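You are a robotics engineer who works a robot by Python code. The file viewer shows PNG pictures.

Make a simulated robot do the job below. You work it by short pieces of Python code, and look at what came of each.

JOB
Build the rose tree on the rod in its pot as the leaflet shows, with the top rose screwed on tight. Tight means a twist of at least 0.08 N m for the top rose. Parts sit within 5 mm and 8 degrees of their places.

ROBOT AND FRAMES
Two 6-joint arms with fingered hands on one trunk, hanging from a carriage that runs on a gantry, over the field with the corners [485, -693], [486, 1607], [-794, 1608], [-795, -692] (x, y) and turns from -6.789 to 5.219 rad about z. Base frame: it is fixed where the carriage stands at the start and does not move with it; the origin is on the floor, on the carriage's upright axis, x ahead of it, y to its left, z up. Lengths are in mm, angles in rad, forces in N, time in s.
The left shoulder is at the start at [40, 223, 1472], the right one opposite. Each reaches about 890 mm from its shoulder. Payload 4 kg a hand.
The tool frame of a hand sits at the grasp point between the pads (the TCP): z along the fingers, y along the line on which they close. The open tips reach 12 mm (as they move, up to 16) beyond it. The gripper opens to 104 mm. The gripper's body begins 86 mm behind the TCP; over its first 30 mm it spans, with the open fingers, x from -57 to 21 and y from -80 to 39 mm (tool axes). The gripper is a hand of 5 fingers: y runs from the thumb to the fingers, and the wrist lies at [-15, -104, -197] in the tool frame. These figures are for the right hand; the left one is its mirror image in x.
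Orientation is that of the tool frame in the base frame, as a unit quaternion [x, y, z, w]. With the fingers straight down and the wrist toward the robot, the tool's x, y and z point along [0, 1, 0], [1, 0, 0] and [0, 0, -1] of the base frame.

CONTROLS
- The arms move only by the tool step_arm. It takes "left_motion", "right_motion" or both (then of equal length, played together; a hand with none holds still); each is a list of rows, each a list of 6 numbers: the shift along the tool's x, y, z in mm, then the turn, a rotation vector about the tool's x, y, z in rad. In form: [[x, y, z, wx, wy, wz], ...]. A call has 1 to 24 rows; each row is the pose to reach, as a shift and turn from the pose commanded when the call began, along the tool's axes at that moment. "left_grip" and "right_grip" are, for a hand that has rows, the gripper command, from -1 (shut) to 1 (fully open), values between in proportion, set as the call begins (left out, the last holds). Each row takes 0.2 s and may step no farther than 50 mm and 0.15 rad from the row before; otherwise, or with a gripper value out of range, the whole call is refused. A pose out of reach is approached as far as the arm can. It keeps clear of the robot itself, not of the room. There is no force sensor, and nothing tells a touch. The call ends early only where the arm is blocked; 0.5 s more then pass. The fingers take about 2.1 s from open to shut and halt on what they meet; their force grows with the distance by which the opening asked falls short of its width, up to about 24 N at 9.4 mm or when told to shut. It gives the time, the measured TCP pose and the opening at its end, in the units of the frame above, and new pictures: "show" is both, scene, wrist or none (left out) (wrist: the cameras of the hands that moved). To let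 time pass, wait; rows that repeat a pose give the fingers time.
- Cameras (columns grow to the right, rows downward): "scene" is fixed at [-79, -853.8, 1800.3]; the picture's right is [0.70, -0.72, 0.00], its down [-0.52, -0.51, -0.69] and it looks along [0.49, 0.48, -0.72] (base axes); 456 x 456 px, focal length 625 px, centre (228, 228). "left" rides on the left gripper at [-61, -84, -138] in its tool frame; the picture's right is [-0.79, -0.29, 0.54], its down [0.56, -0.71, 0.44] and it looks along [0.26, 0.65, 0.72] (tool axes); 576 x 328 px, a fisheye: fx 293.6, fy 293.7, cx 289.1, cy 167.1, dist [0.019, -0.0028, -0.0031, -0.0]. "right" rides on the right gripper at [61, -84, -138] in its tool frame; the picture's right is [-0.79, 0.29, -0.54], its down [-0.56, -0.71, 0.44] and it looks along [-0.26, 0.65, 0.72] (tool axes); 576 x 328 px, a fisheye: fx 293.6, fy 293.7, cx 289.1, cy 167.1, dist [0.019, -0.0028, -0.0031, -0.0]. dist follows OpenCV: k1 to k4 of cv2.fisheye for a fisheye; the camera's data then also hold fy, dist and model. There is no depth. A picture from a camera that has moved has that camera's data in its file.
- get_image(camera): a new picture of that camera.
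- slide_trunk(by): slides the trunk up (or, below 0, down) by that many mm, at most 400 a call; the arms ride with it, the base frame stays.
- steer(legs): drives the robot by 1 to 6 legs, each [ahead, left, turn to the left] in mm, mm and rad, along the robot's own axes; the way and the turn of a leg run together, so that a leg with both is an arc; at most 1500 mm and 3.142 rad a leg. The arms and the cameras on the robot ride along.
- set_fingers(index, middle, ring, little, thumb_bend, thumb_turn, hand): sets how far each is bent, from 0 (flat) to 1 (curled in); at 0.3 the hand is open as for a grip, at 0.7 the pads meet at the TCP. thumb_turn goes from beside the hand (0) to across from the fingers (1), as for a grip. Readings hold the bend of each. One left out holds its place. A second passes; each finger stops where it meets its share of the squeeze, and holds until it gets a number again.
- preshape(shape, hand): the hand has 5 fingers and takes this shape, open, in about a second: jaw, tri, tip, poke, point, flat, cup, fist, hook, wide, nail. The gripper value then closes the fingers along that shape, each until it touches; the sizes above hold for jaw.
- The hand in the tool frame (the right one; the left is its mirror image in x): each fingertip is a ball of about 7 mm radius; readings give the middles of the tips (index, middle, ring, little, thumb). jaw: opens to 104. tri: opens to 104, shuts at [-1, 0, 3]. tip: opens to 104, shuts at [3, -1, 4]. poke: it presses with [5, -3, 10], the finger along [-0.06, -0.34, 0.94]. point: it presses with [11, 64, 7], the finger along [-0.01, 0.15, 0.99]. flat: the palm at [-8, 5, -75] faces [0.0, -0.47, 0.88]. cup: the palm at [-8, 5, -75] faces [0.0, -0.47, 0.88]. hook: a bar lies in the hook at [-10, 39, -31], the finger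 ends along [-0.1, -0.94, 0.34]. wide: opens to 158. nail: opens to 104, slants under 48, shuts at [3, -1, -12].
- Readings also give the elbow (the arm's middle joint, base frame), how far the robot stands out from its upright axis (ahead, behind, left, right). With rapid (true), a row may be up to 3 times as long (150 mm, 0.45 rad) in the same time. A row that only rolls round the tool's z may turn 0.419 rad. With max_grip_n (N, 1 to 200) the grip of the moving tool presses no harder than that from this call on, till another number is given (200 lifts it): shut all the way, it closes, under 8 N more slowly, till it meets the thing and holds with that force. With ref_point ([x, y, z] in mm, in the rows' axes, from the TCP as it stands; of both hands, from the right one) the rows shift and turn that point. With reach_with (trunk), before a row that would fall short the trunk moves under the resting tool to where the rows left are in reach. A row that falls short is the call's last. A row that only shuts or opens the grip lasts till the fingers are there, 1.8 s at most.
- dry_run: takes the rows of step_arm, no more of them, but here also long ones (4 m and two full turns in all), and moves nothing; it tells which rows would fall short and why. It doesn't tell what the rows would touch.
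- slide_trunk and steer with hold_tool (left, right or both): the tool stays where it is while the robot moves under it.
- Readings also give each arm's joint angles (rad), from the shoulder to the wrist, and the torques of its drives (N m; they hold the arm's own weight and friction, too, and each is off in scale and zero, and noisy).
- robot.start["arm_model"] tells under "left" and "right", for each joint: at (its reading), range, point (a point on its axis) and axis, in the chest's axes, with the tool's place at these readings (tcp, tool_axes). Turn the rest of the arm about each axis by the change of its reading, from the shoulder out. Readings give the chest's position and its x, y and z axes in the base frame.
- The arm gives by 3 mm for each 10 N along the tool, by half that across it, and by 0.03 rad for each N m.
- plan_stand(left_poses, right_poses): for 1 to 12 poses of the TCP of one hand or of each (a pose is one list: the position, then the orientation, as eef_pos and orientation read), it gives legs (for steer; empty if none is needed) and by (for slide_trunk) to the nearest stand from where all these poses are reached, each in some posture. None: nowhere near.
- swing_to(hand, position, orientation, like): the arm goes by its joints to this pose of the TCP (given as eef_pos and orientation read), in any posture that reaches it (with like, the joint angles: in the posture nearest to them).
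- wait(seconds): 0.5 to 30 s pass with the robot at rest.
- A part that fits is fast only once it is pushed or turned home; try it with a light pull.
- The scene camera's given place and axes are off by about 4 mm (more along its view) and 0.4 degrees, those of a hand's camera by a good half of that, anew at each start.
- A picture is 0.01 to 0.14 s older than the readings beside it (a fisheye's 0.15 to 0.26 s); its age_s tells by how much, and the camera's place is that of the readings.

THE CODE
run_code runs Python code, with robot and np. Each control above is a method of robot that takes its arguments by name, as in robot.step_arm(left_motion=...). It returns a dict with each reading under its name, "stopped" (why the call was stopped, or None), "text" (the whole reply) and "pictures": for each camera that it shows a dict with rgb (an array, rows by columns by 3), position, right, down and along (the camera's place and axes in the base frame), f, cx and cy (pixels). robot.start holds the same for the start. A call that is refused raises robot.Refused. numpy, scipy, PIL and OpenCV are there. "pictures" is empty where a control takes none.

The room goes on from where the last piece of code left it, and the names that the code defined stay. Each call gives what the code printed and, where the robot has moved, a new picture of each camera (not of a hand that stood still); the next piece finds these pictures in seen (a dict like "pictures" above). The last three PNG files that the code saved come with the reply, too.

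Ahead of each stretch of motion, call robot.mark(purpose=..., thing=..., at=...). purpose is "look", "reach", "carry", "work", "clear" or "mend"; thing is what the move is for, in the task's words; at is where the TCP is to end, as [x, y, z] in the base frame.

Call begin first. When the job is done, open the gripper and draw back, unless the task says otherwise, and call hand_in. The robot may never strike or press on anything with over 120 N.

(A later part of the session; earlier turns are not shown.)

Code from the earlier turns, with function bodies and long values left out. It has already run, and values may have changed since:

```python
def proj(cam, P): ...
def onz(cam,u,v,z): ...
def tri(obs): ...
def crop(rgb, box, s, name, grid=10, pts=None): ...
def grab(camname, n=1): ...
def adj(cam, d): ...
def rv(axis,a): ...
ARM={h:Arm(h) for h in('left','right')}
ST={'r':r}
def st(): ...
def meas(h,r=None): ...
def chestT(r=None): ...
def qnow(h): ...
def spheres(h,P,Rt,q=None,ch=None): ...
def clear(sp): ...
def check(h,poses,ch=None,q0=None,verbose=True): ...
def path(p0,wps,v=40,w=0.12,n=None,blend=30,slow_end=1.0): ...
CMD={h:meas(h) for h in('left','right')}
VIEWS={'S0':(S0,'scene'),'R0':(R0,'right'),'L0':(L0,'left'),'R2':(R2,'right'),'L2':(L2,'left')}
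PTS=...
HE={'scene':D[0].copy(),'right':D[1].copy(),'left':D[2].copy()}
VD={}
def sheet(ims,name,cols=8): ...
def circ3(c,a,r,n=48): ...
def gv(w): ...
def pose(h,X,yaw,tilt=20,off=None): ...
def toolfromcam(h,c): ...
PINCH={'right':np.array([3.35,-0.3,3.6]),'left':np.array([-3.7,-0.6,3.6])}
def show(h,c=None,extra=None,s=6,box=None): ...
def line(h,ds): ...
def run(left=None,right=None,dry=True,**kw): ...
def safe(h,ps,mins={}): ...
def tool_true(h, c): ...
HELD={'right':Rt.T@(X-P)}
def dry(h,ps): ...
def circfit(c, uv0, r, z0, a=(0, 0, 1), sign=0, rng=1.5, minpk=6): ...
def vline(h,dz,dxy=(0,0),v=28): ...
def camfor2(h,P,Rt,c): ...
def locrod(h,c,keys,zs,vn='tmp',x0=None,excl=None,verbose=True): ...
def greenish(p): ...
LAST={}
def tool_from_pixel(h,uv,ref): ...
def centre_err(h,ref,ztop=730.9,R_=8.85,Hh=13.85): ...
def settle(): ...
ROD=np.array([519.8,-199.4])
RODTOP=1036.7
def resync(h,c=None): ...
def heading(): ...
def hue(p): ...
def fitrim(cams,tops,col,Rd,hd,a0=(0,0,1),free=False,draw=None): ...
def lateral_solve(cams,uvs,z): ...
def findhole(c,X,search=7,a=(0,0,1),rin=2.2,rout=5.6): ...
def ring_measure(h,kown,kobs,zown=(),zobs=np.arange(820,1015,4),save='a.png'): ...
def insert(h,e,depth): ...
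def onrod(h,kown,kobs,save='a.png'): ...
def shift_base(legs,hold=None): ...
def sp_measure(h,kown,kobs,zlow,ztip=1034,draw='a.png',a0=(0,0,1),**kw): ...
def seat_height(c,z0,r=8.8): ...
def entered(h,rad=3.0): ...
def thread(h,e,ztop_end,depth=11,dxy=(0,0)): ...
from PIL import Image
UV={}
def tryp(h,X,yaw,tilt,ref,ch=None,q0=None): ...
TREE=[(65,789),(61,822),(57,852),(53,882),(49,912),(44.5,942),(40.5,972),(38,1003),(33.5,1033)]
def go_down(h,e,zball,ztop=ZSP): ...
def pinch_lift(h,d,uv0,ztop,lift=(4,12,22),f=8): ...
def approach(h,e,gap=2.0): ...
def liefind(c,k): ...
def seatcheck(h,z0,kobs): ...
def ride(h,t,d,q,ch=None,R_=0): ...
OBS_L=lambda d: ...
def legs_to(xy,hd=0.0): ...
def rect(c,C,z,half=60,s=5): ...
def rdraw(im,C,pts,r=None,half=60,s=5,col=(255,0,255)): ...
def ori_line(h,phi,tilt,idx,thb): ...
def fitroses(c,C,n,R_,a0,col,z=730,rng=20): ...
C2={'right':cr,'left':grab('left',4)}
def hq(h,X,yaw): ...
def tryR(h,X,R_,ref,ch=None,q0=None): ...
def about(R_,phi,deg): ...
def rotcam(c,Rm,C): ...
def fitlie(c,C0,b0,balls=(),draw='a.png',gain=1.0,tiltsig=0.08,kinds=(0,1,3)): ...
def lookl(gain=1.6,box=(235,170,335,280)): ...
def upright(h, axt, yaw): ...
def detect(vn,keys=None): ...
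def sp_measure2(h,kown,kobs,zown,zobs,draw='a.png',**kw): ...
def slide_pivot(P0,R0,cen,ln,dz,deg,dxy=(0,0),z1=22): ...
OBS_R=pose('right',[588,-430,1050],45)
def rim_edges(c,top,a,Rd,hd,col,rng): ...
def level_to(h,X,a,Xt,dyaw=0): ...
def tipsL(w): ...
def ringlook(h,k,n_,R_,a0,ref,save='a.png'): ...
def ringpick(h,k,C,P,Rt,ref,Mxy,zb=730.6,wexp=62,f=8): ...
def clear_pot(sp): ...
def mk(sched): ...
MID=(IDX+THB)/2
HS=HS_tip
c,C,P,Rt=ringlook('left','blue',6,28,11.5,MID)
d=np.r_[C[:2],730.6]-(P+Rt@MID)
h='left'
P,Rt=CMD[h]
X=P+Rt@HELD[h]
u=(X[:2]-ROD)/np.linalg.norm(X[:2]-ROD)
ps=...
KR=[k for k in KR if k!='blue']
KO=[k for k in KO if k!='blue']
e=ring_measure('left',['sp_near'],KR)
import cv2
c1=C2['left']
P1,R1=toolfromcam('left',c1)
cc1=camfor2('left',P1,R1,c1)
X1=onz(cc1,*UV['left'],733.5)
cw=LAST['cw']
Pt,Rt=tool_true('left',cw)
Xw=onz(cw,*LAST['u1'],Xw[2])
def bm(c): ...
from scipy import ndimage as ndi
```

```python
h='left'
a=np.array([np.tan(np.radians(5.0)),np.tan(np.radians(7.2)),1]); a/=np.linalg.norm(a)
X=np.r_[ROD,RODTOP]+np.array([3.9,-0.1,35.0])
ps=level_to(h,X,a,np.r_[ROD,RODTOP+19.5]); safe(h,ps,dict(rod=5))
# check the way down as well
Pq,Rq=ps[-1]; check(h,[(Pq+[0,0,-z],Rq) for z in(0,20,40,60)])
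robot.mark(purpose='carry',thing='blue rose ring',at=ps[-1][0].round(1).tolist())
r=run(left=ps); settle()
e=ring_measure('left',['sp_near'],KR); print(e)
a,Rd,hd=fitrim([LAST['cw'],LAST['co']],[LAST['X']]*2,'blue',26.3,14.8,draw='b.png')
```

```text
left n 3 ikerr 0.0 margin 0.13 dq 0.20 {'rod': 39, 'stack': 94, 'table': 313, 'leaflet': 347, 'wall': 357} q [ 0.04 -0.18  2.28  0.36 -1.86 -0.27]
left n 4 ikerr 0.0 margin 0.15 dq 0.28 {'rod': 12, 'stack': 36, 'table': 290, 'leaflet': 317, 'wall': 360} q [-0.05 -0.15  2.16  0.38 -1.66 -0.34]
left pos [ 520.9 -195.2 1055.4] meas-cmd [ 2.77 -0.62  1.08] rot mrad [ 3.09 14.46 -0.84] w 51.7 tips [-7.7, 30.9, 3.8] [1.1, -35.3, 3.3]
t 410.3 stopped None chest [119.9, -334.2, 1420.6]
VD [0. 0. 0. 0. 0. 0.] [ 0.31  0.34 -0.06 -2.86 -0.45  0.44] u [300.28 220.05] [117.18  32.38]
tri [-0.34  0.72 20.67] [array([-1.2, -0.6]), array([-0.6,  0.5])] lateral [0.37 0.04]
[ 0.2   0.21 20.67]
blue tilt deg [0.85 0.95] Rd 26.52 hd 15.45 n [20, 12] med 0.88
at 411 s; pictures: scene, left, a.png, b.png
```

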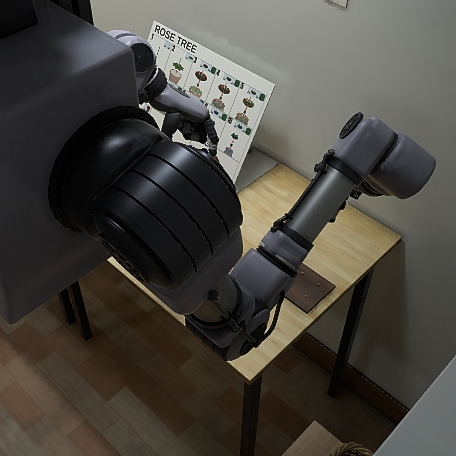

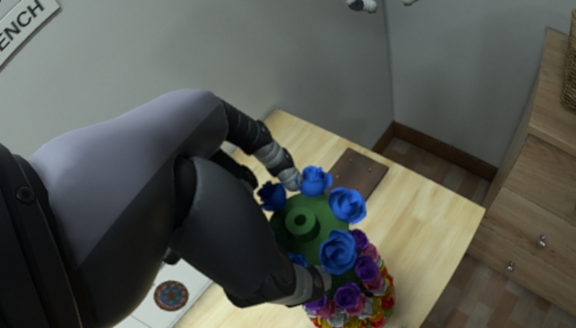

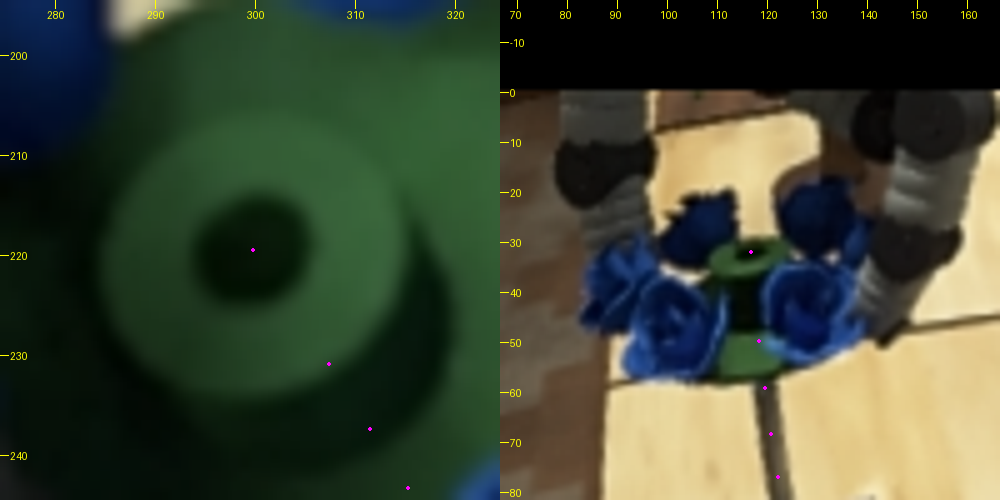

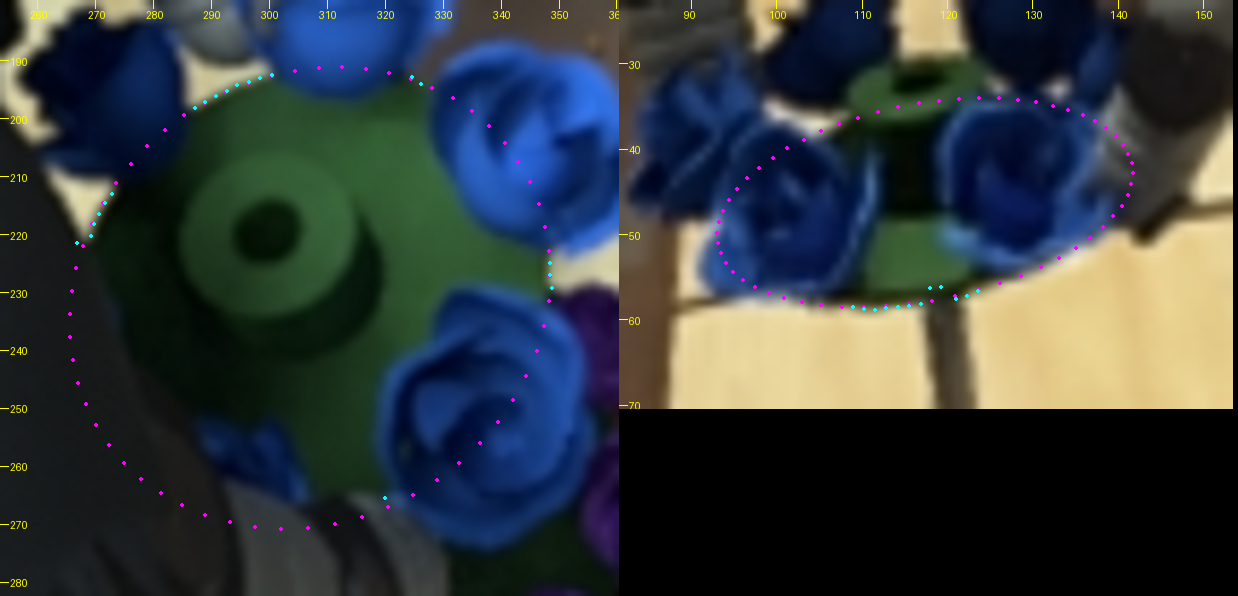

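```python
cw=LAST['cw']; pins=['pin%d'%i for i in range(1,9)]
uv=proj(cw,np.array([PTS[k] for k in pins])); print(dict(zip(pins,uv.round(1).tolist())))
crop(cw['rgb'],(320,135,400,215),10,'a.png',10,uv-.5)
print(detect('own',pins))
```

```text
{'pin1': [308.5, 212.5], 'pin2': [323.4, 194.2], 'pin3': [337.3, 176.7], 'pin4': [350.9, 160.0], 'pin5': [327.4, 225.1], 'pin6': [342.7, 205.9], 'pin7': [356.8, 187.5], 'pin8': [370.1, 169.7]}
{'pin1': array([311.99, 215.  ]), 'pin2': array([327.28, 191.95]), 'pin3': array([337.35, 176.64]), 'pin4': array([350.63, 159.65]), 'pin5': array([330.26, 220.33]), 'pin6': array([343.78, 207.28]), 'pin7': array([356.54, 187.03]), 'pin8': array([370.21, 169.08])}
at 411 s; pictures: a.png
```

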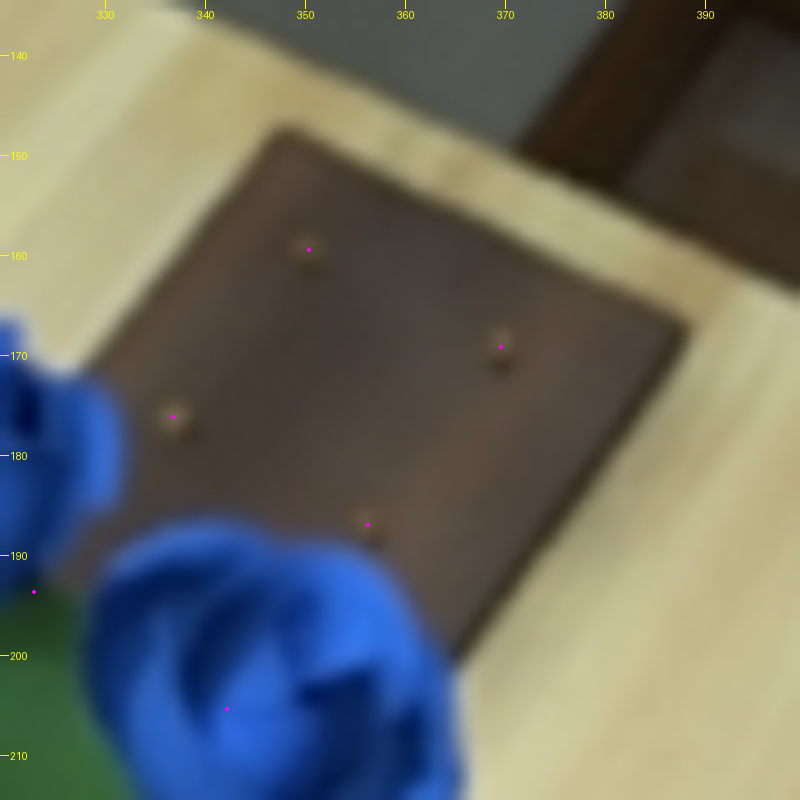

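```python
cw=locrod('left',VIEWS['own'][0],['pin3','pin4','pin7','pin8'],(),'own'); co=LAST['co']; X=LAST['X']
u1,r1=circfit(cw,LAST['u1'],3.5,X[2],sign=1); print(u1,r1)
for u2 in (LAST['u2'],np.array([116.5,33.0])):
    Xn,res=tri([(cw,*u1),(co,*u2)]); print(Xn-np.r_[ROD,RODTOP],res,lateral_solve([cw,co],[u1,u2],Xn[2])-ROD)
Xn=np.r_[ROD,RODTOP+20.3]
print('own at z',[ (z,(onz(cw,*u1,RODTOP+z)[:2]-ROD).round(2).tolist()) for z in(19,20,21)])
print(proj(co,Xn),proj(co,Xn+[1,0,0]),proj(co,Xn+[0,1,0]),proj(co,Xn+[0,0,1]))
pts=proj(co,np.r_[circ3(Xn,[0,0,1],8.9,24),circ3(Xn,[0,0,1],3.65,12),[np.r_[ROD,z] for z in np.arange(1030,980,-6)]])
sheet([crop(co['rgb'],(100,20,135,75),14,None,10,pts-.5),crop(co['rgb'],(100,20,135,75),14,None,10)],'a.png')
```

```text
loc left [ 0.07  0.29 -0.01 -0.68  0.16  0.34] {'pin3': 0.33, 'pin4': 0.15, 'pin7': 0.2, 'pin8': 0.36} rod [] 0
[300.28 220.05] 3.4468240830532406
[-0.46  0.98 20.47] [array([-1.4, -0.7]), array([-0.7,  0.5])] [0.37 0.19]
[-0.82  0.87 20.18] [array([-0.7, -0.4]), array([-0.4,  0.3])] [-0.41  0.47]
own at z [(19, [-0.71, 0.58]), (20, [-1.22, 0.77]), (21, [-1.73, 0.95])]
[116.92  33.4 ] [117.87  33.24] [116.9   32.98] [116.83  32.54]
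at 411 s; pictures: a.png
```

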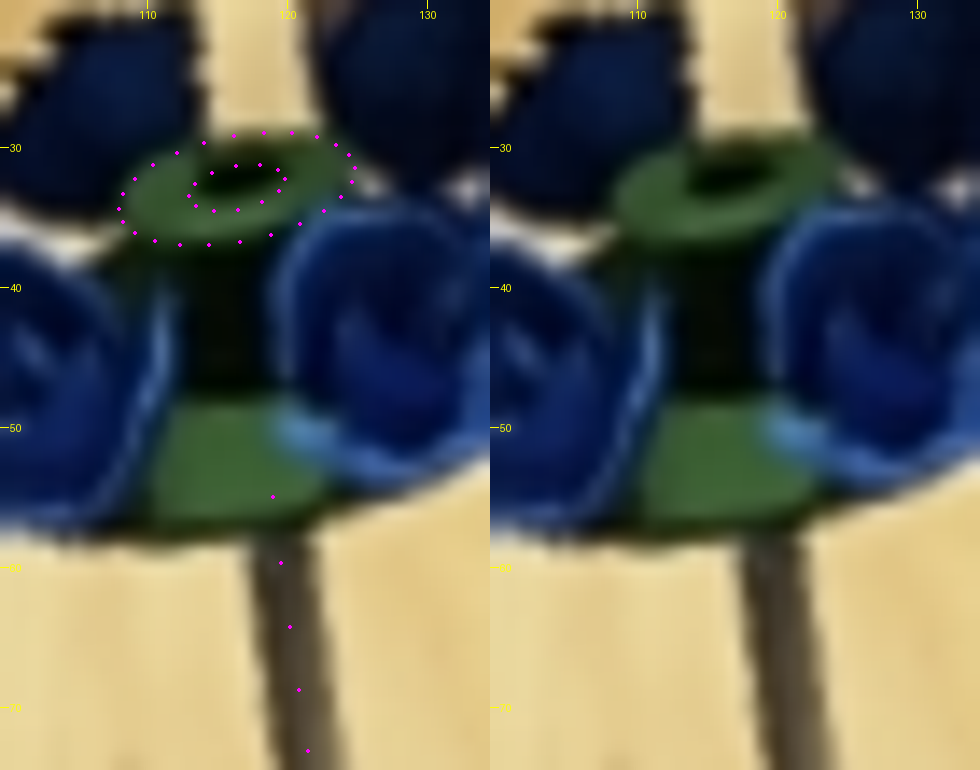

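```python
h='left'
robot.mark(purpose='carry',thing='blue rose ring',at=(CMD[h][0]+[0.5,-0.5,-60]).round(1).tolist())
insert(h,np.array([-0.45,0.55]),13)
ok,c=entered(h); print(ok)
b_=grab('right',3)
sheet([show(h,c,None,s=5,box=(250,155,375,290)),crop(b_['rgb'],(80,10,160,100),7.5,None,10)],'a.png')
```

```text
left pos [ 521.  -195.2 1042.3] meas-cmd [ 2.42 -0.07  0.98] rot mrad [ 1.1  17.88 -1.09] w 51.7 tips [-7.7, 30.9, 3.8] [1.1, -35.3, 3.3]
t 412.0 stopped None chest [119.9, -334.2, 1420.6]
hole pixel moved [0.5  0.86] bright samples 4
False
at 413 s; pictures: scene, left, a.png
```

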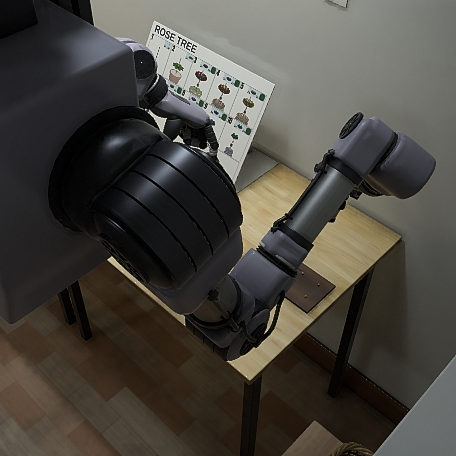

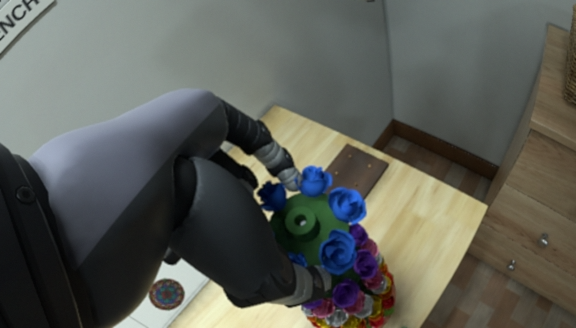

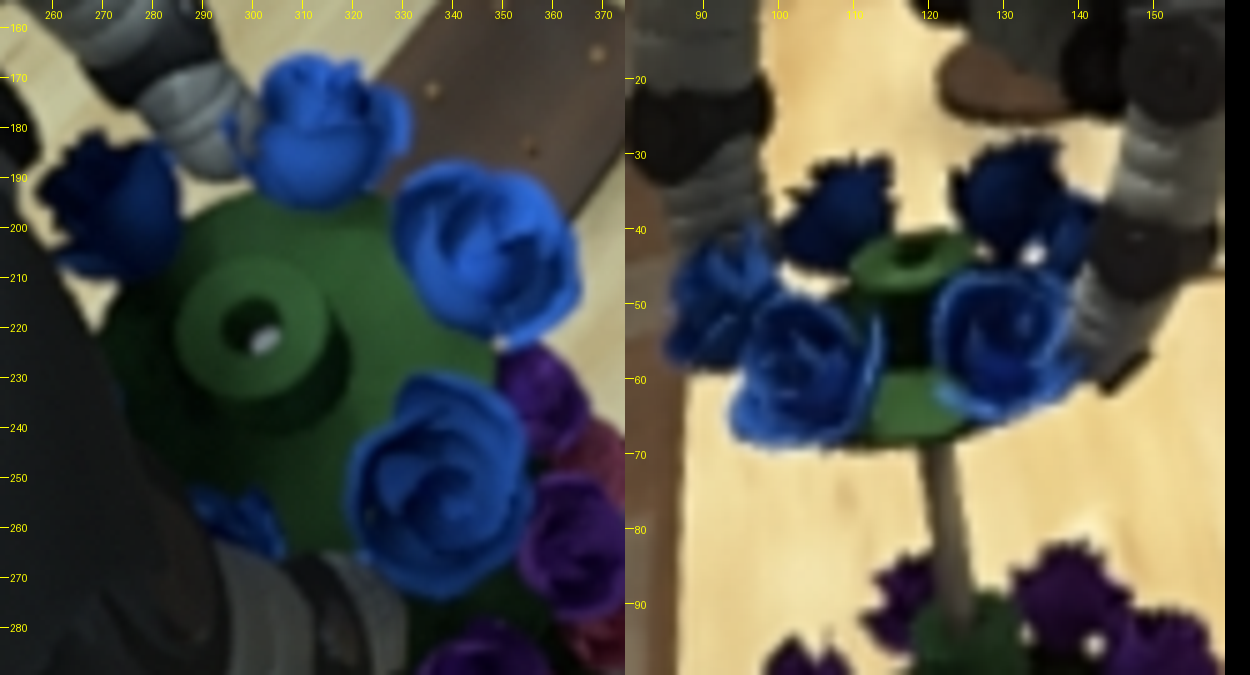

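```python
h='left'
ps=vline(h,-47.6,(0.5,0.1),v=22); safe(h,ps,dict(rod=5))
r=run(left=ps); settle()
c=grab(h,2); b_=grab('right',3)
sheet([show(h,c,None,s=5,box=(250,155,375,290)),crop(b_['rgb'],(85,40,165,130),7.5,None,10)],'a.png')
print(PINCH, OBS_R)
```

```text
left n 4 ikerr 0.0 margin 0.22 dq 0.05 {'rod': 13, 'stack': 35, 'table': 290, 'leaflet': 316, 'wall': 359} q [-0.05 -0.15  2.15  0.38 -1.66 -0.35]
left pos [ 520.6 -195.7  994.7] meas-cmd [ 1.52 -0.67  0.98] rot mrad [ 3.81 17.16 -1.22] w 51.1 tips [-7.7, 30.9, 3.8] [0.1, -34.2, 2.7]
t 413.7 stopped None chest [119.9, -334.3, 1420.7]
{'right': array([ 2.8 , -0.79,  3.35]), 'left': array([-2.8 , -0.79,  3.35])} (array([ 591.23, -432.11, 1052.19]), array([[-0.66,  0.71, -0.24],
       [ 0.66,  0.71,  0.24],
       [ 0.34,  0.  , -0.94]]))
at 414 s; pictures: scene, left, a.png
```

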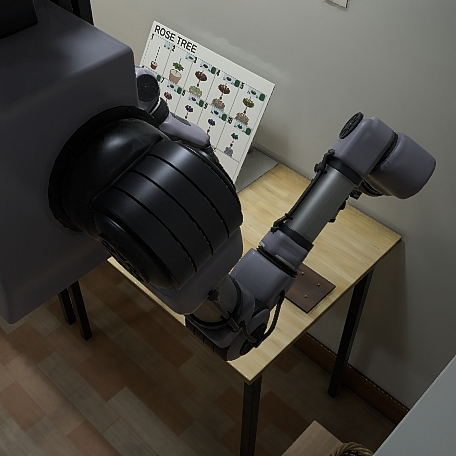

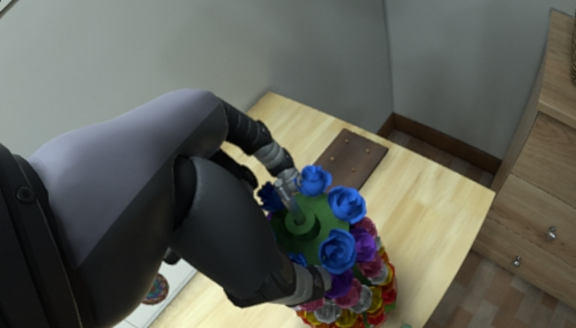

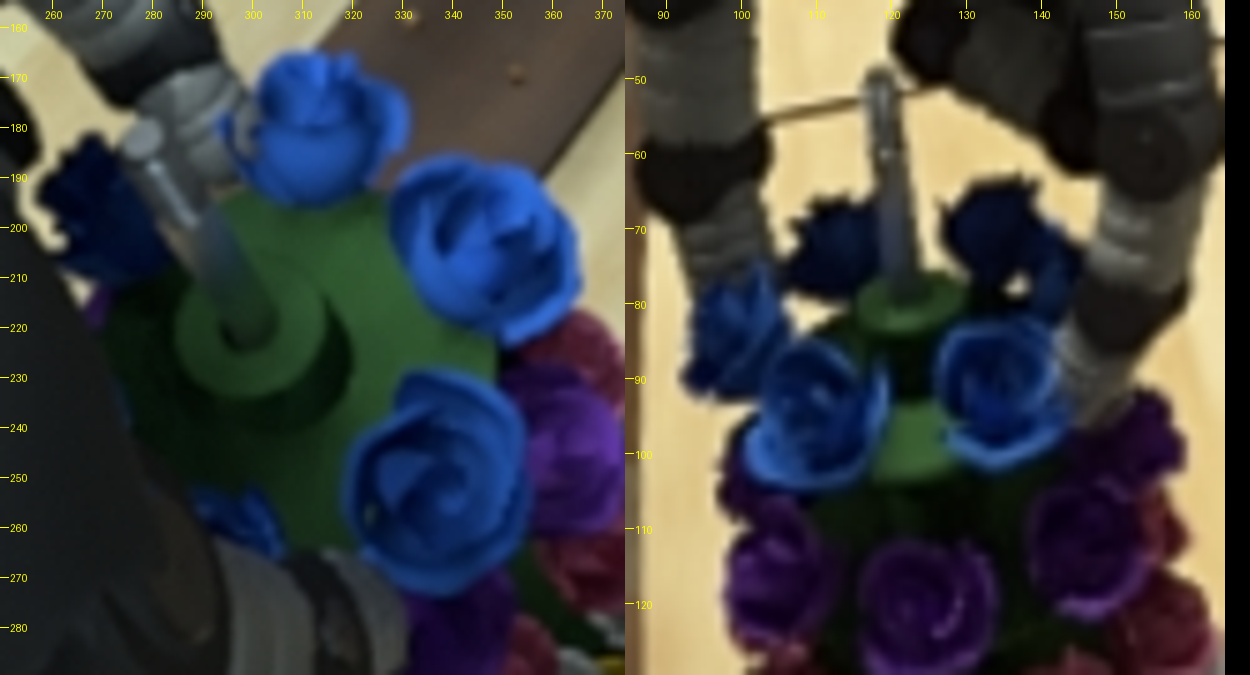

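```python
STACK=TREE[:8]
ch0,Rc0=chestT()
def scan(h,X,yaws,tilts,chs,ref=None):
    ref=PINCH[h] if ref is None else ref
    for cxy in chs:
        ch=(np.r_[cxy,ch0[2]],Rc0)
        for tl in tilts:
            row=[]
            for yw in yaws:
                P,Rt=pose(h,X,yw,tl,ref); a=ARM[h]; q=qnow(h)
                for y_ in np.linspace(-30 if h=='left' else 45,yw,5):
                    P_,R_=pose(h,X,y_,tl,ref); q,e=a.ik(Rc0.T@(P_-ch[0]),Rc0.T@R_,q)
                q,e=a.ik(Rc0.T@(P-ch[0]),Rc0.T@Rt,q); m=np.min(np.minimum(q-a.rng[:,0],a.rng[:,1]-q))
                sp=spheres(h,P,Rt,q,ch); row.append('%4d:e%.0f m%.2f j1%5.2f c%3.0f'%(yw,e,m,q[0],clear_pot(sp).min()))
            print(cxy,tl,' | '.join(row))
scan('left',np.r_[PTS['sp_near'][:2],730.3],[-30,0,30,45,60,75,90],[10,20],[(119.9,-334),(119.9,-400),(119.9,-450),(60,-400)])
print(ARM['left'].rng)
```

```text
(119.9, -334) 10  -30:e0 m0.28 j1-0.29 c-19 |    0:e0 m0.14 j1-0.38 c-11 |   30:e0 m0.09 j1-0.41 c -8 |   45:e0 m0.06 j1-0.39 c -2 |   60:e0 m0.02 j1-0.34 c  5 |   75:e11 m0.00 j1-0.28 c 13 |   90:e28 m0.00 j1-0.20 c 21
(119.9, -334) 20  -30:e0 m0.37 j1-0.24 c-19 |    0:e0 m0.24 j1-0.37 c-11 |   30:e0 m0.15 j1-0.43 c -4 |   45:e0 m0.14 j1-0.43 c  2 |   60:e0 m0.08 j1-0.40 c 10 |   75:e0 m0.02 j1-0.34 c 18 |   90:e14 m0.00 j1-0.27 c 26
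(119.9, -400) 10  -30:e0 m0.45 j1-0.29 c-19 |    0:e0 m0.31 j1-0.39 c-11 |   30:e0 m0.21 j1-0.41 c -8 |   45:e0 m0.18 j1-0.39 c -2 |   60:e0 m0.13 j1-0.36 c  5 |   75:e0 m0.09 j1-0.30 c 13 |   90:e0 m0.06 j1-0.23 c 21
(119.9, -400) 20  -30:e0 m0.53 j1-0.23 c-19 |    0:e0 m0.41 j1-0.37 c-11 |   30:e0 m0.26 j1-0.43 c -4 |   45:e0 m0.25 j1-0.43 c  2 |   60:e0 m0.19 j1-0.41 c 10 |   75:e0 m0.13 j1-0.37 c 18 |   90:e0 m0.08 j1-0.30 c 26
(119.9, -450) 10  -30:e0 m0.58 j1-0.29 c-19 |    0:e0 m0.44 j1-0.39 c-11 |   30:e0 m0.31 j1-0.41 c -8 |   45:e0 m0.28 j1-0.40 c -2 |   60:e0 m0.23 j1-0.36 c  5 |   75:e0 m0.18 j1-0.31 c 13 |   90:e0 m0.15 j1-0.24 c 21
(119.9, -450) 20  -30:e0 m0.65 j1-0.22 c-19 |    0:e0 m0.55 j1-0.37 c-11 |   30:e0 m0.37 j1-0.43 c -4 |   45:e0 m0.34 j1-0.43 c  2 |   60:e0 m0.29 j1-0.42 c 10 |   75:e0 m0.22 j1-0.37 c 18 |   90:e0 m0.17 j1-0.31 c 26
(60, -400) 10  -30:e0 m0.45 j1-0.13 c-19 |    0:e0 m0.32 j1-0.23 c-11 |   30:e0 m0.22 j1-0.25 c -8 |   45:e0 m0.18 j1-0.24 c -2 |   60:e0 m0.15 j1-0.20 c  5 |   75:e0 m0.11 j1-0.13 c 13 |   90:e0 m0.09 j1-0.05 c 21
(60, -400) 20  -30:e0 m0.52 j1-0.06 c-19 |    0:e0 m0.41 j1-0.22 c-11 |   30:e0 m0.26 j1-0.28 c -4 |   45:e0 m0.24 j1-0.28 c  2 |   60:e0 m0.19 j1-0.26 c 10 |   75:e0 m0.14 j1-0.21 c 18 |   90:e0 m0.10 j1-0.13 c 26
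[[-1.15  2.97]
 [-0.4   2.57]
 [ 0.03  2.51]
 [-2.86  2.86]
 [-2.01  2.01]
 [-3.    3.  ]]
at 414 s; pictures: none, as the robot has not moved
```

```python
def emu(h,cxy,poses):
    off=np.r_[ch0[:2]-cxy,0]
    return dry(h,[(P+off,R_) for P,R_ in poses])
SPN=np.r_[PTS['sp_near'][:2],730.3]
for cxy in [(119.9,-334),(119.9,-400),(119.9,-450),(60,-334),(60,-400),(60,-450),(30,-400)]:
    for yw in (55,70):
        ps=[pose('left',[500,-90,1030],0),pose('left',[410,-150,900],yw*.7),pose('left',SPN+[-10,0,70],yw),pose('left',SPN,yw)]
        print(cxy,yw,emu('left',np.array(cxy),ps))
    print('   rod',emu('left',np.array(cxy),[pose('left',np.r_[ROD,1060],-30),pose('left',np.r_[ROD,1010],-30)]))
    print('   obs',emu('right',np.array(cxy),[OBS_R]))
```

```text
(119.9, -334) 55 left hand would fall short: row 2, 3, 4 (row 2: the arm would meet the robot's body; short by 81.0 mm and 0.314 rad; the last pose is in reach with the trunk moved by 50.0 mm; with reach_with the robot looks for a place from which
(119.9, -334) 70 left hand would fall short: row 2, 3, 4 (row 2: the arm would meet the robot's body; short by 94.0 mm and 0.471 rad; no clear posture reaches the last pose from here; it does with the tool turned by [-0.227, 0.087, -0.087] rad abo
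   rod every row is in reach
   obs every row is in reach
(119.9, -400) 55 left hand would fall short: row 3, 4 (row 3: the arm would meet the robot's body; short by 109.0 mm and 0.279 rad; another posture of the arm reaches the last pose; with reach_with the robot looks for a place from which the rows a
(119.9, -400) 70 left hand would fall short: row 2, 3, 4 (row 2: the arm would meet the robot's body; short by 23.0 mm and 0.122 rad; another posture of the arm reaches the last pose; with reach_with the robot looks for a place from which the rows
   rod every row is in reach
   obs right hand would fall short: row 1 (row 1: the arm would meet the robot's body; short by 55.0 mm and 0.0 rad; another posture of the arm reaches the last pose; with reach_with the robot looks for a place from which the rows are in
(119.9, -450) 55 every row is in reach
(119.9, -450) 70 left hand would fall short: row 3, 4 (row 3: the arm would meet the robot's body; short by 55.0 mm and 0.175 rad; another posture of the arm reaches the last pose; with reach_with the robot looks for a place from which the rows ar
   rod every row is in reach
   obs right hand would fall short: row 1 (row 1: the arm would meet the robot's body; short by 105.0 mm and 0.0 rad; another posture of the arm reaches the last pose; with reach_with the robot looks for a place from which the rows are i
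(60, -334) 55 left hand would fall short: row 2, 3, 4 (row 2: the arm would meet the robot's body; short by 71.0 mm and 0.279 rad; another posture of the arm reaches the last pose; with reach_with the robot looks for a place from which the rows
(60, -334) 70 left hand would fall short: row 2, 3, 4 (row 2: the arm would meet the robot's body; short by 85.0 mm and 0.419 rad; no clear posture reaches the last pose from here; it does with the tool turned by [-0.227, 0.087, -0.087] rad abo
   rod every row is in reach
   obs every row is in reach
(60, -400) 55 left hand would fall short: row 3, 4 (row 3: the arm would meet the robot's body; short by 94.0 mm and 0.244 rad; another posture of the arm reaches the last pose; with reach_with the robot looks for a place from which the rows ar
(60, -400) 70 left hand would fall short: row 2, 3, 4 (row 2: the arm would meet the robot's body; short by 13.0 mm and 0.07 rad; another posture of the arm reaches the last pose; with reach_with the robot looks for a place from which the rows 
   rod every row is in reach
   obs right hand would fall short: row 1 (row 1: the arm would meet the robot's body; short by 60.0 mm and 0.0 rad; another posture of the arm reaches the last pose; with reach_with the robot looks for a place from which the rows are in
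(60, -450) 55 every row is in reach
(60, -450) 70 left hand would fall short: row 3, 4 (row 3: the arm would meet the robot's body; short by 37.0 mm and 0.122 rad; another posture of the arm reaches the last pose; with reach_with the robot looks for a place from which the rows ar
   rod every row is in reach
   obs right hand would fall short: row 1 (row 1: the arm would meet the robot's body; short by 113.0 mm and 0.0 rad; another posture of the arm reaches the last pose; with reach_with the robot looks for a place from which the rows are i
(30, -400) 55 left hand would fall short: row 3, 4 (row 3: the arm would meet the robot's body; short by 87.0 mm and 0.227 rad; another posture of the arm reaches the last pose; with reach_with the robot looks for a place from which the rows ar
(30, -400) 70 left hand would fall short: row 2, 3, 4 (row 2: the arm would meet the robot's body; short by 7.0 mm and 0.035 rad; another posture of the arm reaches the last pose; with reach_with the robot looks for a place from which the rows 
   rod every row is in reach
   obs every row is in reach
at 414 s; pictures: scene
```

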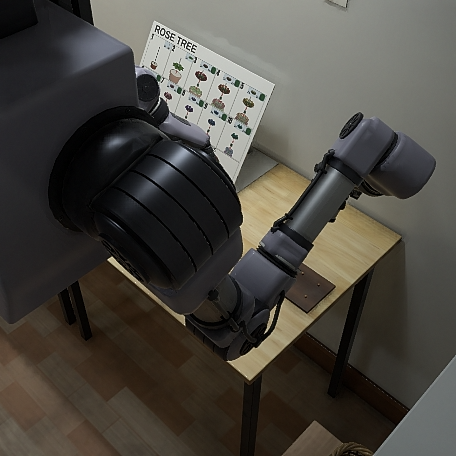

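```python
def emu2(h,cxyz,hd,poses):
    Rr=rv([0,0,1],-np.radians(hd))
    return dry(h,[(ch0+Rr@(P-np.array(cxyz)),Rr@R_) for P,R_ in poses])
def sh(t): return 'OK' if t.startswith('every') else t[t.find('row'):t.find('row')+70]
for cxyz,hd in [((119.9,-334,1470),0),((119.9,-334,1520),0),((119.9,-370,1500),0),((119.9,-334,1420.6),15),((119.9,-334,1420.6),25),((119.9,-400,1420.6),15),((119.9,-420,1420.6),20),((150,-450,1420.6),25),((150,-480,1420.6),30)]:
    out=[]
    for yw in (55,65):
        ps=[pose('left',[490,-80,1030],0),pose('left',[420,-130,900],yw*.7),pose('left',SPN+[-10,0,70],yw),pose('left',SPN,yw)]
        out.append(sh(emu2('left',cxyz,hd,ps)))
    print(cxyz,hd,out,'rod',sh(emu2('left',cxyz,hd,[pose('left',np.r_[ROD,1060],-30),pose('left',np.r_[ROD,1010],-30)])),'obs',sh(emu2('right',cxyz,hd,[OBS_R])))
```

```text
(119.9, -334, 1470) 0 ["row 2, 3, 4 (row 2: the arm would meet the robot's body; short by 46.0", "row 2, 3, 4 (row 2: the arm would meet the robot's body; short by 58.0"] rod OK obs OK
(119.9, -334, 1520) 0 ["row 2, 3, 4 (row 2: the arm would meet the robot's body; short by 30.0", "row 2, 3, 4 (row 2: the arm would meet the robot's body; short by 45.0"] rod OK obs OK
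(119.9, -370, 1500) 0 ["row 3, 4 (row 3: the arm would meet the robot's body; short by 102.0 m", "row 3, 4 (row 3: the arm would meet the robot's body; short by 124.0 m"] rod OK obs row 1 (row 1: the arm would meet the robot's body; short by 44.0 mm an
(119.9, -334, 1420.6) 15 ["row 2, 3, 4 (row 2: the arm would meet the robot's body; short by 131.", "row 2, 3, 4 (row 2: the arm would meet the robot's body; short by 134."] rod row 1, 2 (row 1: the arm would meet the robot's body; short by 113.0 m obs OK
(119.9, -334, 1420.6) 25 ["row 1, 2, 3, 4 (row 1: the arm would meet the robot's body; short by 6", "row 1, 2, 3, 4 (row 1: the arm would meet the robot's body; short by 6"] rod row 1, 2 (row 1: the arm would meet the robot's body; short by 181.0 m obs OK
(119.9, -400, 1420.6) 15 ["row 2, 3, 4 (row 2: the arm would meet the robot's body; short by 34.0", "row 2, 3, 4 (row 2: the arm would meet the robot's body; short by 50.0"] rod row 1 (row 1: the arm would meet the robot's body; short by 17.0 mm an obs OK
(119.9, -420, 1420.6) 20 ["row 2, 3, 4 (row 2: the arm would meet the robot's body; short by 35.0", "row 2, 3, 4 (row 2: the arm would meet the robot's body; short by 52.0"] rod row 1, 2 (row 1: the arm would meet the robot's body; short by 60.0 mm obs OK
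(150, -450, 1420.6) 25 ["row 2, 3, 4 (row 2: the arm would meet the robot's body; short by 8.0 ", "row 2, 3, 4 (row 2: the arm would meet the robot's body; short by 30.0"] rod row 1, 2 (row 1: the arm would meet the robot's body; short by 52.0 mm obs OK
(150, -480, 1420.6) 30 ["row 3, 4 (row 3: the arm would meet the robot's body; short by 118.0 m", "row 2, 3, 4 (row 2: the arm would meet the robot's body; short by 19.0"] rod row 1, 2 (row 1: the arm would meet the robot's body; short by 70.0 mm obs OK
at 414 s; pictures: scene
```

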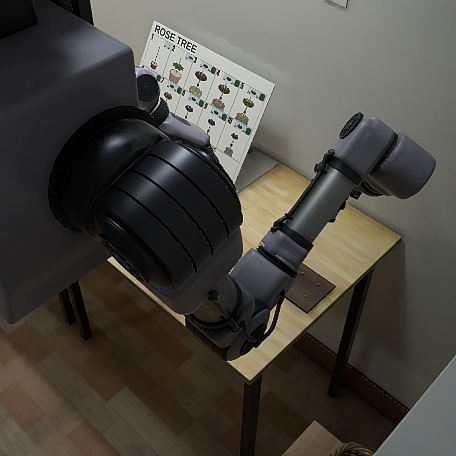

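```python
for cxyz in [(119.9,-465,1420.6),(119.9,-490,1420.6),(119.9,-520,1420.6)]:
    out=[]
    for yw,tl in ((55,20),(60,20),(65,20),(70,20),(60,25)):
        ps=[pose('left',[500,-105,1030],-15),pose('left',[430,-150,950],yw*.5),pose('left',SPN+[-10,0,70],yw,tl),pose('left',SPN,yw,tl)]
        out.append(sh(emu2('left',cxyz,0,ps))[:12])
    print(cxyz,out)
c=adj(grab('left',2),HE['left'])
Image.fromarray(c['rgb']).resize((1152,656),Image.BICUBIC).save('a.png')
for nm,uv,z in [('floor corner',(462,205),0),('drawer top corner',(553,10),800),('drawer top corner',(553,10),900),('skirting corner',(388,133),0)]:
    print(nm,onz(c,*uv,z))
print(st()['right_elbow'] if 'right_elbow' in st() else [k for k in st()])
```

```text
(119.9, -465, 1420.6) ['OK', 'OK', 'OK', 'row 3 (row 3', 'OK']
(119.9, -490, 1420.6) ['row 1, 2 (ro', 'row 1, 2 (ro', 'row 1, 2 (ro', 'row 1, 2 (ro', 'row 1, 2 (ro']
(119.9, -520, 1420.6) ['row 1, 2 (ro', 'row 1, 2 (ro', 'row 1, 2 (ro', 'row 1, 2 (ro', 'row 1, 2 (ro']
floor corner [ 464.09 -815.75    0.  ]
drawer top corner [  392.27 -1033.78   800.  ]
drawer top corner [ 407.   -784.27  900.  ]
skirting corner [ 944.5  -988.66    0.  ]
[284.9, -511.9, 1103.7]
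at 414 s; pictures: scene, a.png
```

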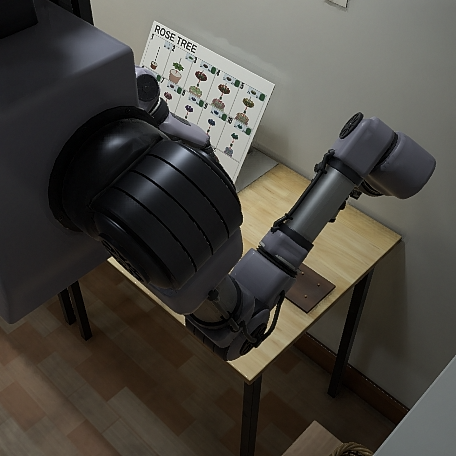

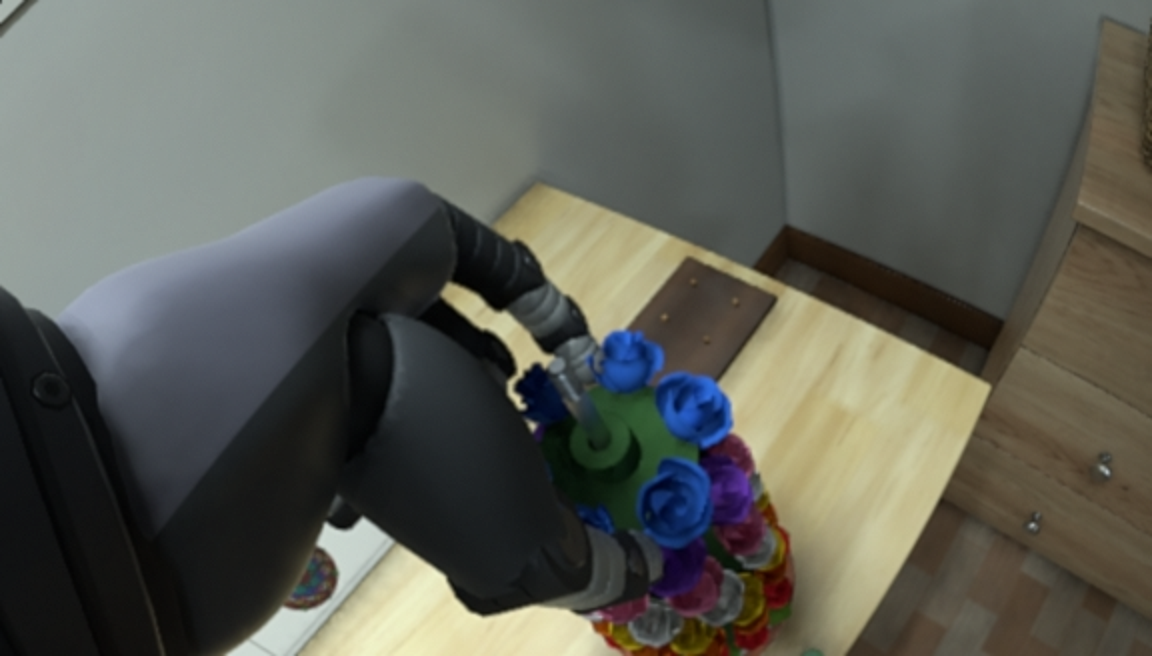

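```python
h='left'
P,Rt=CMD[h]
tg=pose(h,[455,-180,1062],-15)
ps=[(P,Rt),(P,Rt)]+path(CMD[h],[(P+[0,0,35],Rt),(P+[0,0,66],Rt),tg],v=30,blend=10)
check(h,ps); print([(p+R_@PINCH[h]).round().tolist() for p,R_ in ps])
robot.mark(purpose='clear',thing='blue rose ring',at=tg[0].round(1).tolist())
r=run(left=[(P,Rt)],left_grip=gv(68))
r=run(left=ps[2:]); settle()
b_=grab('right',4); co=locrod('right',b_,KR,np.arange(1005,1034,2),'obs'); print(seat_height(co,993.4))
u=proj(co,np.r_[ROD,993.4]); c=grab(h,3); cw=locrod(h,c,['pin3','pin4','pin7','pin8'],np.arange(1005,1034,3),'own'); print(seat_height(cw,993.4)); u1=proj(cw,np.r_[ROD,993.4])
sheet([crop(b_['rgb'],(u[0]-45,u[1]-45,u[0]+45,u[1]+50),7,None,10,proj(co,circ3(np.r_[ROD,993.4],[0,0,1],9,24))-.5),crop(c['rgb'],(u1[0]-60,u1[1]-70,u1[0]+60,u1[1]+60),5,None,10,proj(cw,circ3(np.r_[ROD,993.4],[0,0,1],9,24))-.5)],'a.png')
```

```text
left n 8 ikerr 6.4 margin 0.00 dq 0.11 {'rod': 13, 'stack': 5, 'table': 290, 'leaflet': 316, 'wall': 359} q [-0.21 -0.16  2.51  0.33 -1.76 -0.07]
[[517.0, -198.0, 991.0], [517.0, -198.0, 991.0], [517.0, -198.0, 1006.0], [517.0, -198.0, 1035.0], [510.0, -196.0, 1058.0], [483.0, -188.0, 1060.0], [464.0, -183.0, 1061.0], [455.0, -180.0, 1062.0]]
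left pos [ 520.6 -195.7  995.1] meas-cmd [ 1.52 -0.67  1.38] rot mrad [ 2.1  16.17 -0.96] w 70.1 tips [-8.3, 39.9, 3.5] [-0.5, -41.6, 2.0]
t 415.7 stopped None chest [119.9, -334.2, 1420.6]
left pos [ 460.2 -177.5 1063.6] meas-cmd [ 3.46 -0.94 -0.59] rot mrad [ 9.38 12.44 -4.24] w 69.9 tips [-8.3, 39.9, 3.5] [-0.5, -41.6, 2.0]
t 417.5 stopped None chest [119.8, -334.3, 1420.6]
loc right [ 0.28  0.38 -0.11 -2.99 -0.26  0.56] {'sp_near': 0.26, 'pin1': 0.1, 'pin2': 0.16, 'pin5': 0.18, 'pin6': 0.6, 'pin8': 0.11} rod [(1005, 0.1), (1007, -0.2), (1009, -0.1), (1011, 0.0), (1015, -0.2), (1017, -0.2), (1019, -0.1), (1021, 0.0), (1023, 0.1), (1025, 0.0), (1027, -0.1), (1029, -0.0), (1031, 0.2), (1033, 0.2)] 14
(np.float32(67.50589), np.float64(993.65))
loc left [-0.52  0.61 -0.1  -0.99 -0.14  0.4 ] {'pin3': 0.29, 'pin4': 0.19, 'pin7': 0.23, 'pin8': 0.19} rod [(1005, 0.1), (1014, -0.3), (1017, 0.0), (1020, 0.0), (1023, 0.0)] 5
(np.float32(59.92911), np.float64(992.4))
at 418 s; pictures: scene, left, a.png
```

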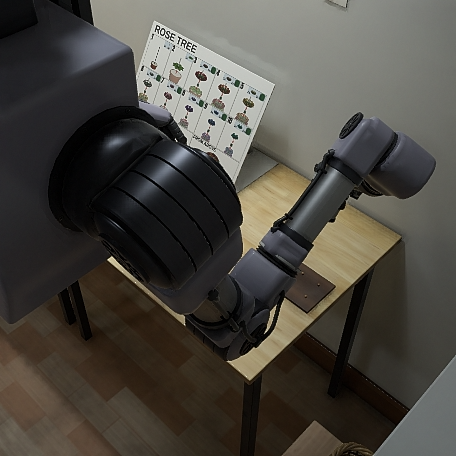

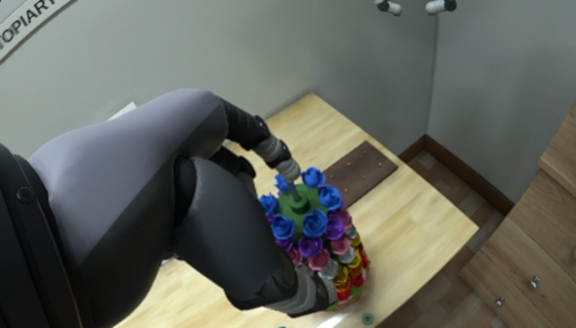

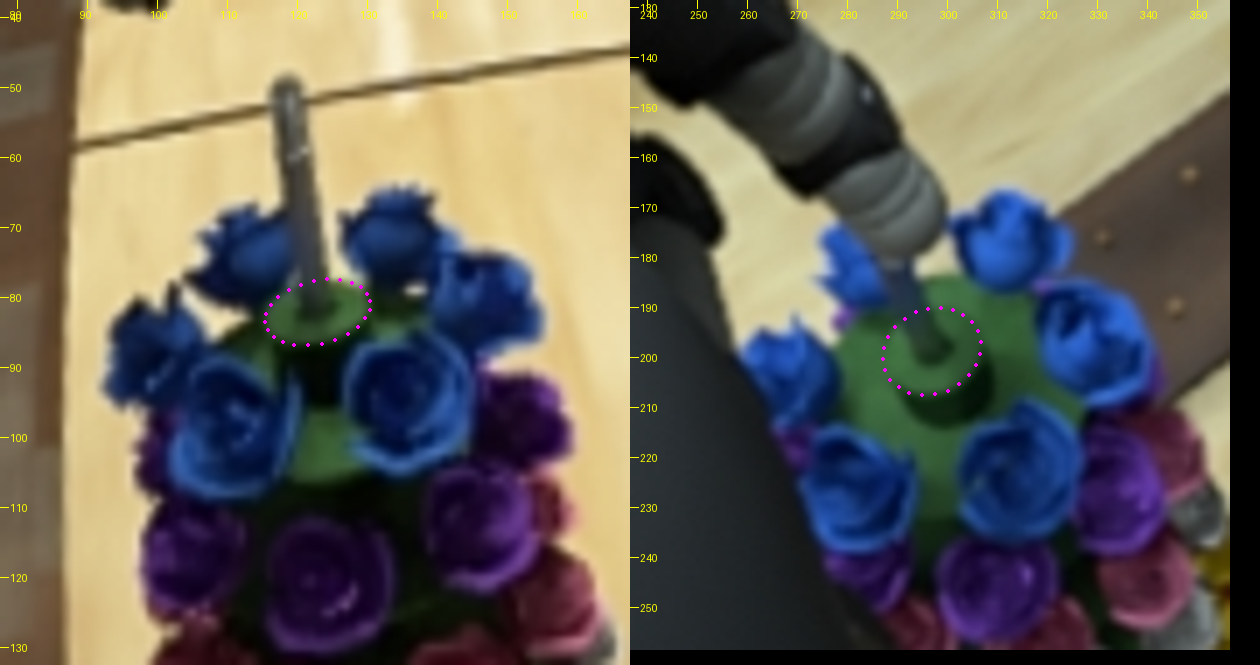

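```python
PTS['hub']=np.r_[ROD,993.5]; PTS.pop('blue',None)
robot.mark(purpose='reach',thing='spacer',at=[425.9,-202.9,735])
d,lg=legs_to((119.9,-465)); print(d,lg)
shift_base(lg,hold='left')
print(qnow('left'),CMD['left'][0],meas('left')[0])
```

```text
[   0.  -130.8] [[-0.40547805168264245, -130.79937151052982, 0.0]]
steer None [119.9, -334.2, 1420.6] 0.0031 ['cut short: leg 1']
left pos [ 460.4 -177.5 1063.6] meas-cmd [-0.97  0.46 -0.75] rot mrad [ 8.11 13.51 -7.21] w 69.9 tips [-8.3, 39.9, 3.5] [-0.5, -41.6, 2.0]
right pos [ 590.8 -439.7 1051.7] meas-cmd [-0.61 -1.35  0.27] rot mrad [ 4.25 -2.73 -0.99] w 30.9 tips [8.1, 22.1, -11.9] [0.4, -23.2, -12.8]
t 419.0 stopped None chest [119.9, -334.2, 1420.6]
[-0.18 -0.16  2.51  0.32 -1.78 -0.07] [ 461.37 -177.96 1064.35] [ 460.4 -177.5 1063.6]
at 419 s; pictures: scene
```

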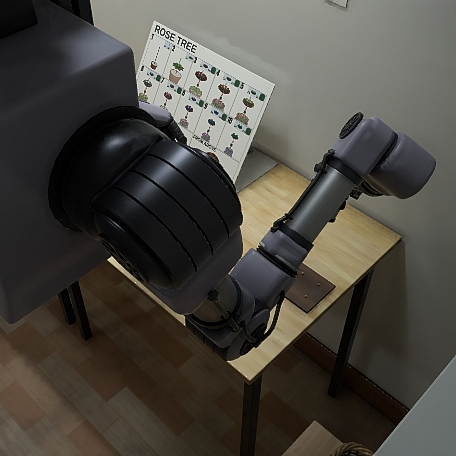

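```python
print(ST['r']['text'][:300])
P,Rt=CMD['left']; q=qnow('left'); c_,Rc_=chestT()
for dy in (0,-30,-60,-90,-131): print(dy,{k:round(v) for k,v in clear(spheres('left',P+[0,dy,0],Rt,q,(c_+[0,dy,0],Rc_))).items()})
shift_base(lg)
```

```text
time: 419.0
left_eef_pos: [460.4, -177.5, 1063.6]
left_orientation: [0.783, 0.598, -0.141, 0.098]
left_gripper_width: 69.9
left_shape: tip
left_bend: [0.44, 0.93, 0.95, 0.96, 0.42, 0.99]
left_fingertips: [[-8.3, 39.9, 3.5], [10.1, -3.8, -47.3], [25.5, -8.1, -56.1], [41.7, -9.5, -62.5], [-0.5, -41.6,
0 {'rod': 53, 'stack': 78, 'table': 313, 'leaflet': 404, 'wall': 429}
-30 {'rod': 55, 'stack': 77, 'table': 313, 'leaflet': 408, 'wall': 429}
-60 {'rod': 54, 'stack': 77, 'table': 313, 'leaflet': 414, 'wall': 429}
-90 {'rod': 56, 'stack': 78, 'table': 313, 'leaflet': 422, 'wall': 429}
-131 {'rod': 75, 'stack': 83, 'table': 313, 'leaflet': 436, 'wall': 429}
steer None [120.7, -464.8, 1422.5] 0.003 []
left pos [ 462.6 -307.5 1065.4] meas-cmd [ 1.15 -0.5   0.7 ] rot mrad [ 8.11 13.51 -7.21] w 69.9 tips [-8.3, 39.9, 3.5] [-0.5, -41.6, 2.0]
right pos [ 590.1 -568.2 1051.6] meas-cmd [-0.49 -0.28 -0.53] rot mrad [ 4.25 -2.73 -0.99] w 30.9 tips [8.1, 22.1, -11.9] [0.4, -23.2, -12.8]
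t 421.1 stopped None chest [120.7, -465.2, 1422.5]
at 421 s; pictures: scene, right, left
```

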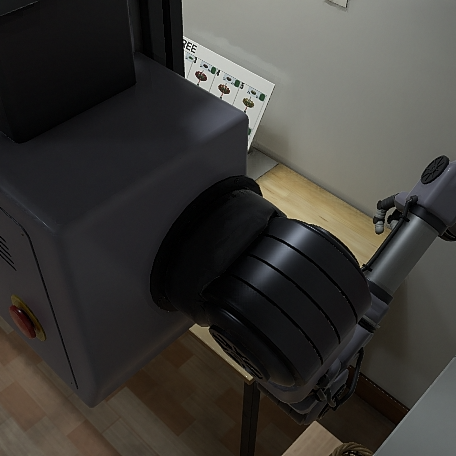

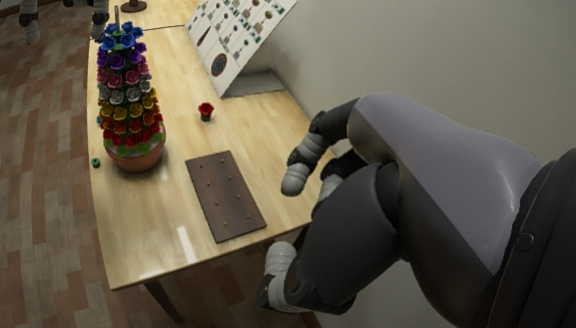

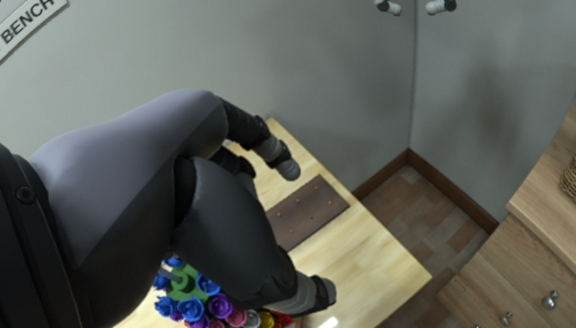

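```python
h='left'; YW=62
ps=path(CMD[h],[pose(h,[412,-240,930],32),pose(h,[415,-207,800],YW-2),pose(h,[424,-203.3,758],YW),pose(h,[425.9,-202.9,747],YW)],v=36,blend=14)
check(h,ps); print([round(clear_pot(spheres(h,*p)).min()) for p in ps], dry(h,ps))
sp=spheres(h,*pose(h,SPN,YW)); d=clear_pot(sp); i=d.argmin(); print(d[i],HS[i],len(HS))
print(HELD['right'],HELD['left'], PINCH)
print(HS.round(0))
```

```text
left n 14 ikerr 0.8 margin 0.00 dq 0.33 {'rod': 53, 'stack': 11, 'table': 44, 'leaflet': 317, 'wall': 436} q [-0.44 -0.11  1.35 -1.09 -0.53  1.99]
[73, 56, 45, 41, 36, 30, 33, 32, 28, 26, 25, 21, 13, 11] left hand would fall short: row 4, 5, 6, 7, 8, 9, 10, 11, 12, 13, 14 (row 4: the arm would meet the robot's body; short by 18.0 mm and 0.105 rad; another posture of the arm reaches the last pose; with reach_with the robot looks fo
10.822166409900959 [ 11.  30. -25.   9.] 20
[ 9.25 -4.27 -4.11] [-4.44  1.23  0.01] {'right': array([ 2.8 , -0.79,  3.35]), 'left': array([-2.8 , -0.79,  3.35])}
[[  11.   30.  -25.    9.]
 [  11.   35.  -60.   11.]
 [   0.  -30.  -25.   10.]
 [   0.  -45.  -62.   15.]
 [ -10.   15.  -30.    9.]
 [ -27.   12.  -36.    9.]
 [ -44.    8.  -43.    9.]
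 [ -38.   20.  -80.   19.]
 [ -38.  -10. -100.   20.]
 [ -38.  -40. -120.   22.]
 [ -18.   20.  -80.   19.]
 [ -18.  -10. -100.   20.]
 [ -18.  -40. -120.   22.]
 [   2.   20.  -80.   19.]
 [   2.  -10. -100.   20.]
 [   2.  -40. -120.   22.]
 [ -15.  -70. -153.   42.]
 [ -15. -104. -197.   55.]
 [  61.  -84. -138.   25.]
 [  35.  -82. -152.   20.]]
at 421 s; pictures: scene
```

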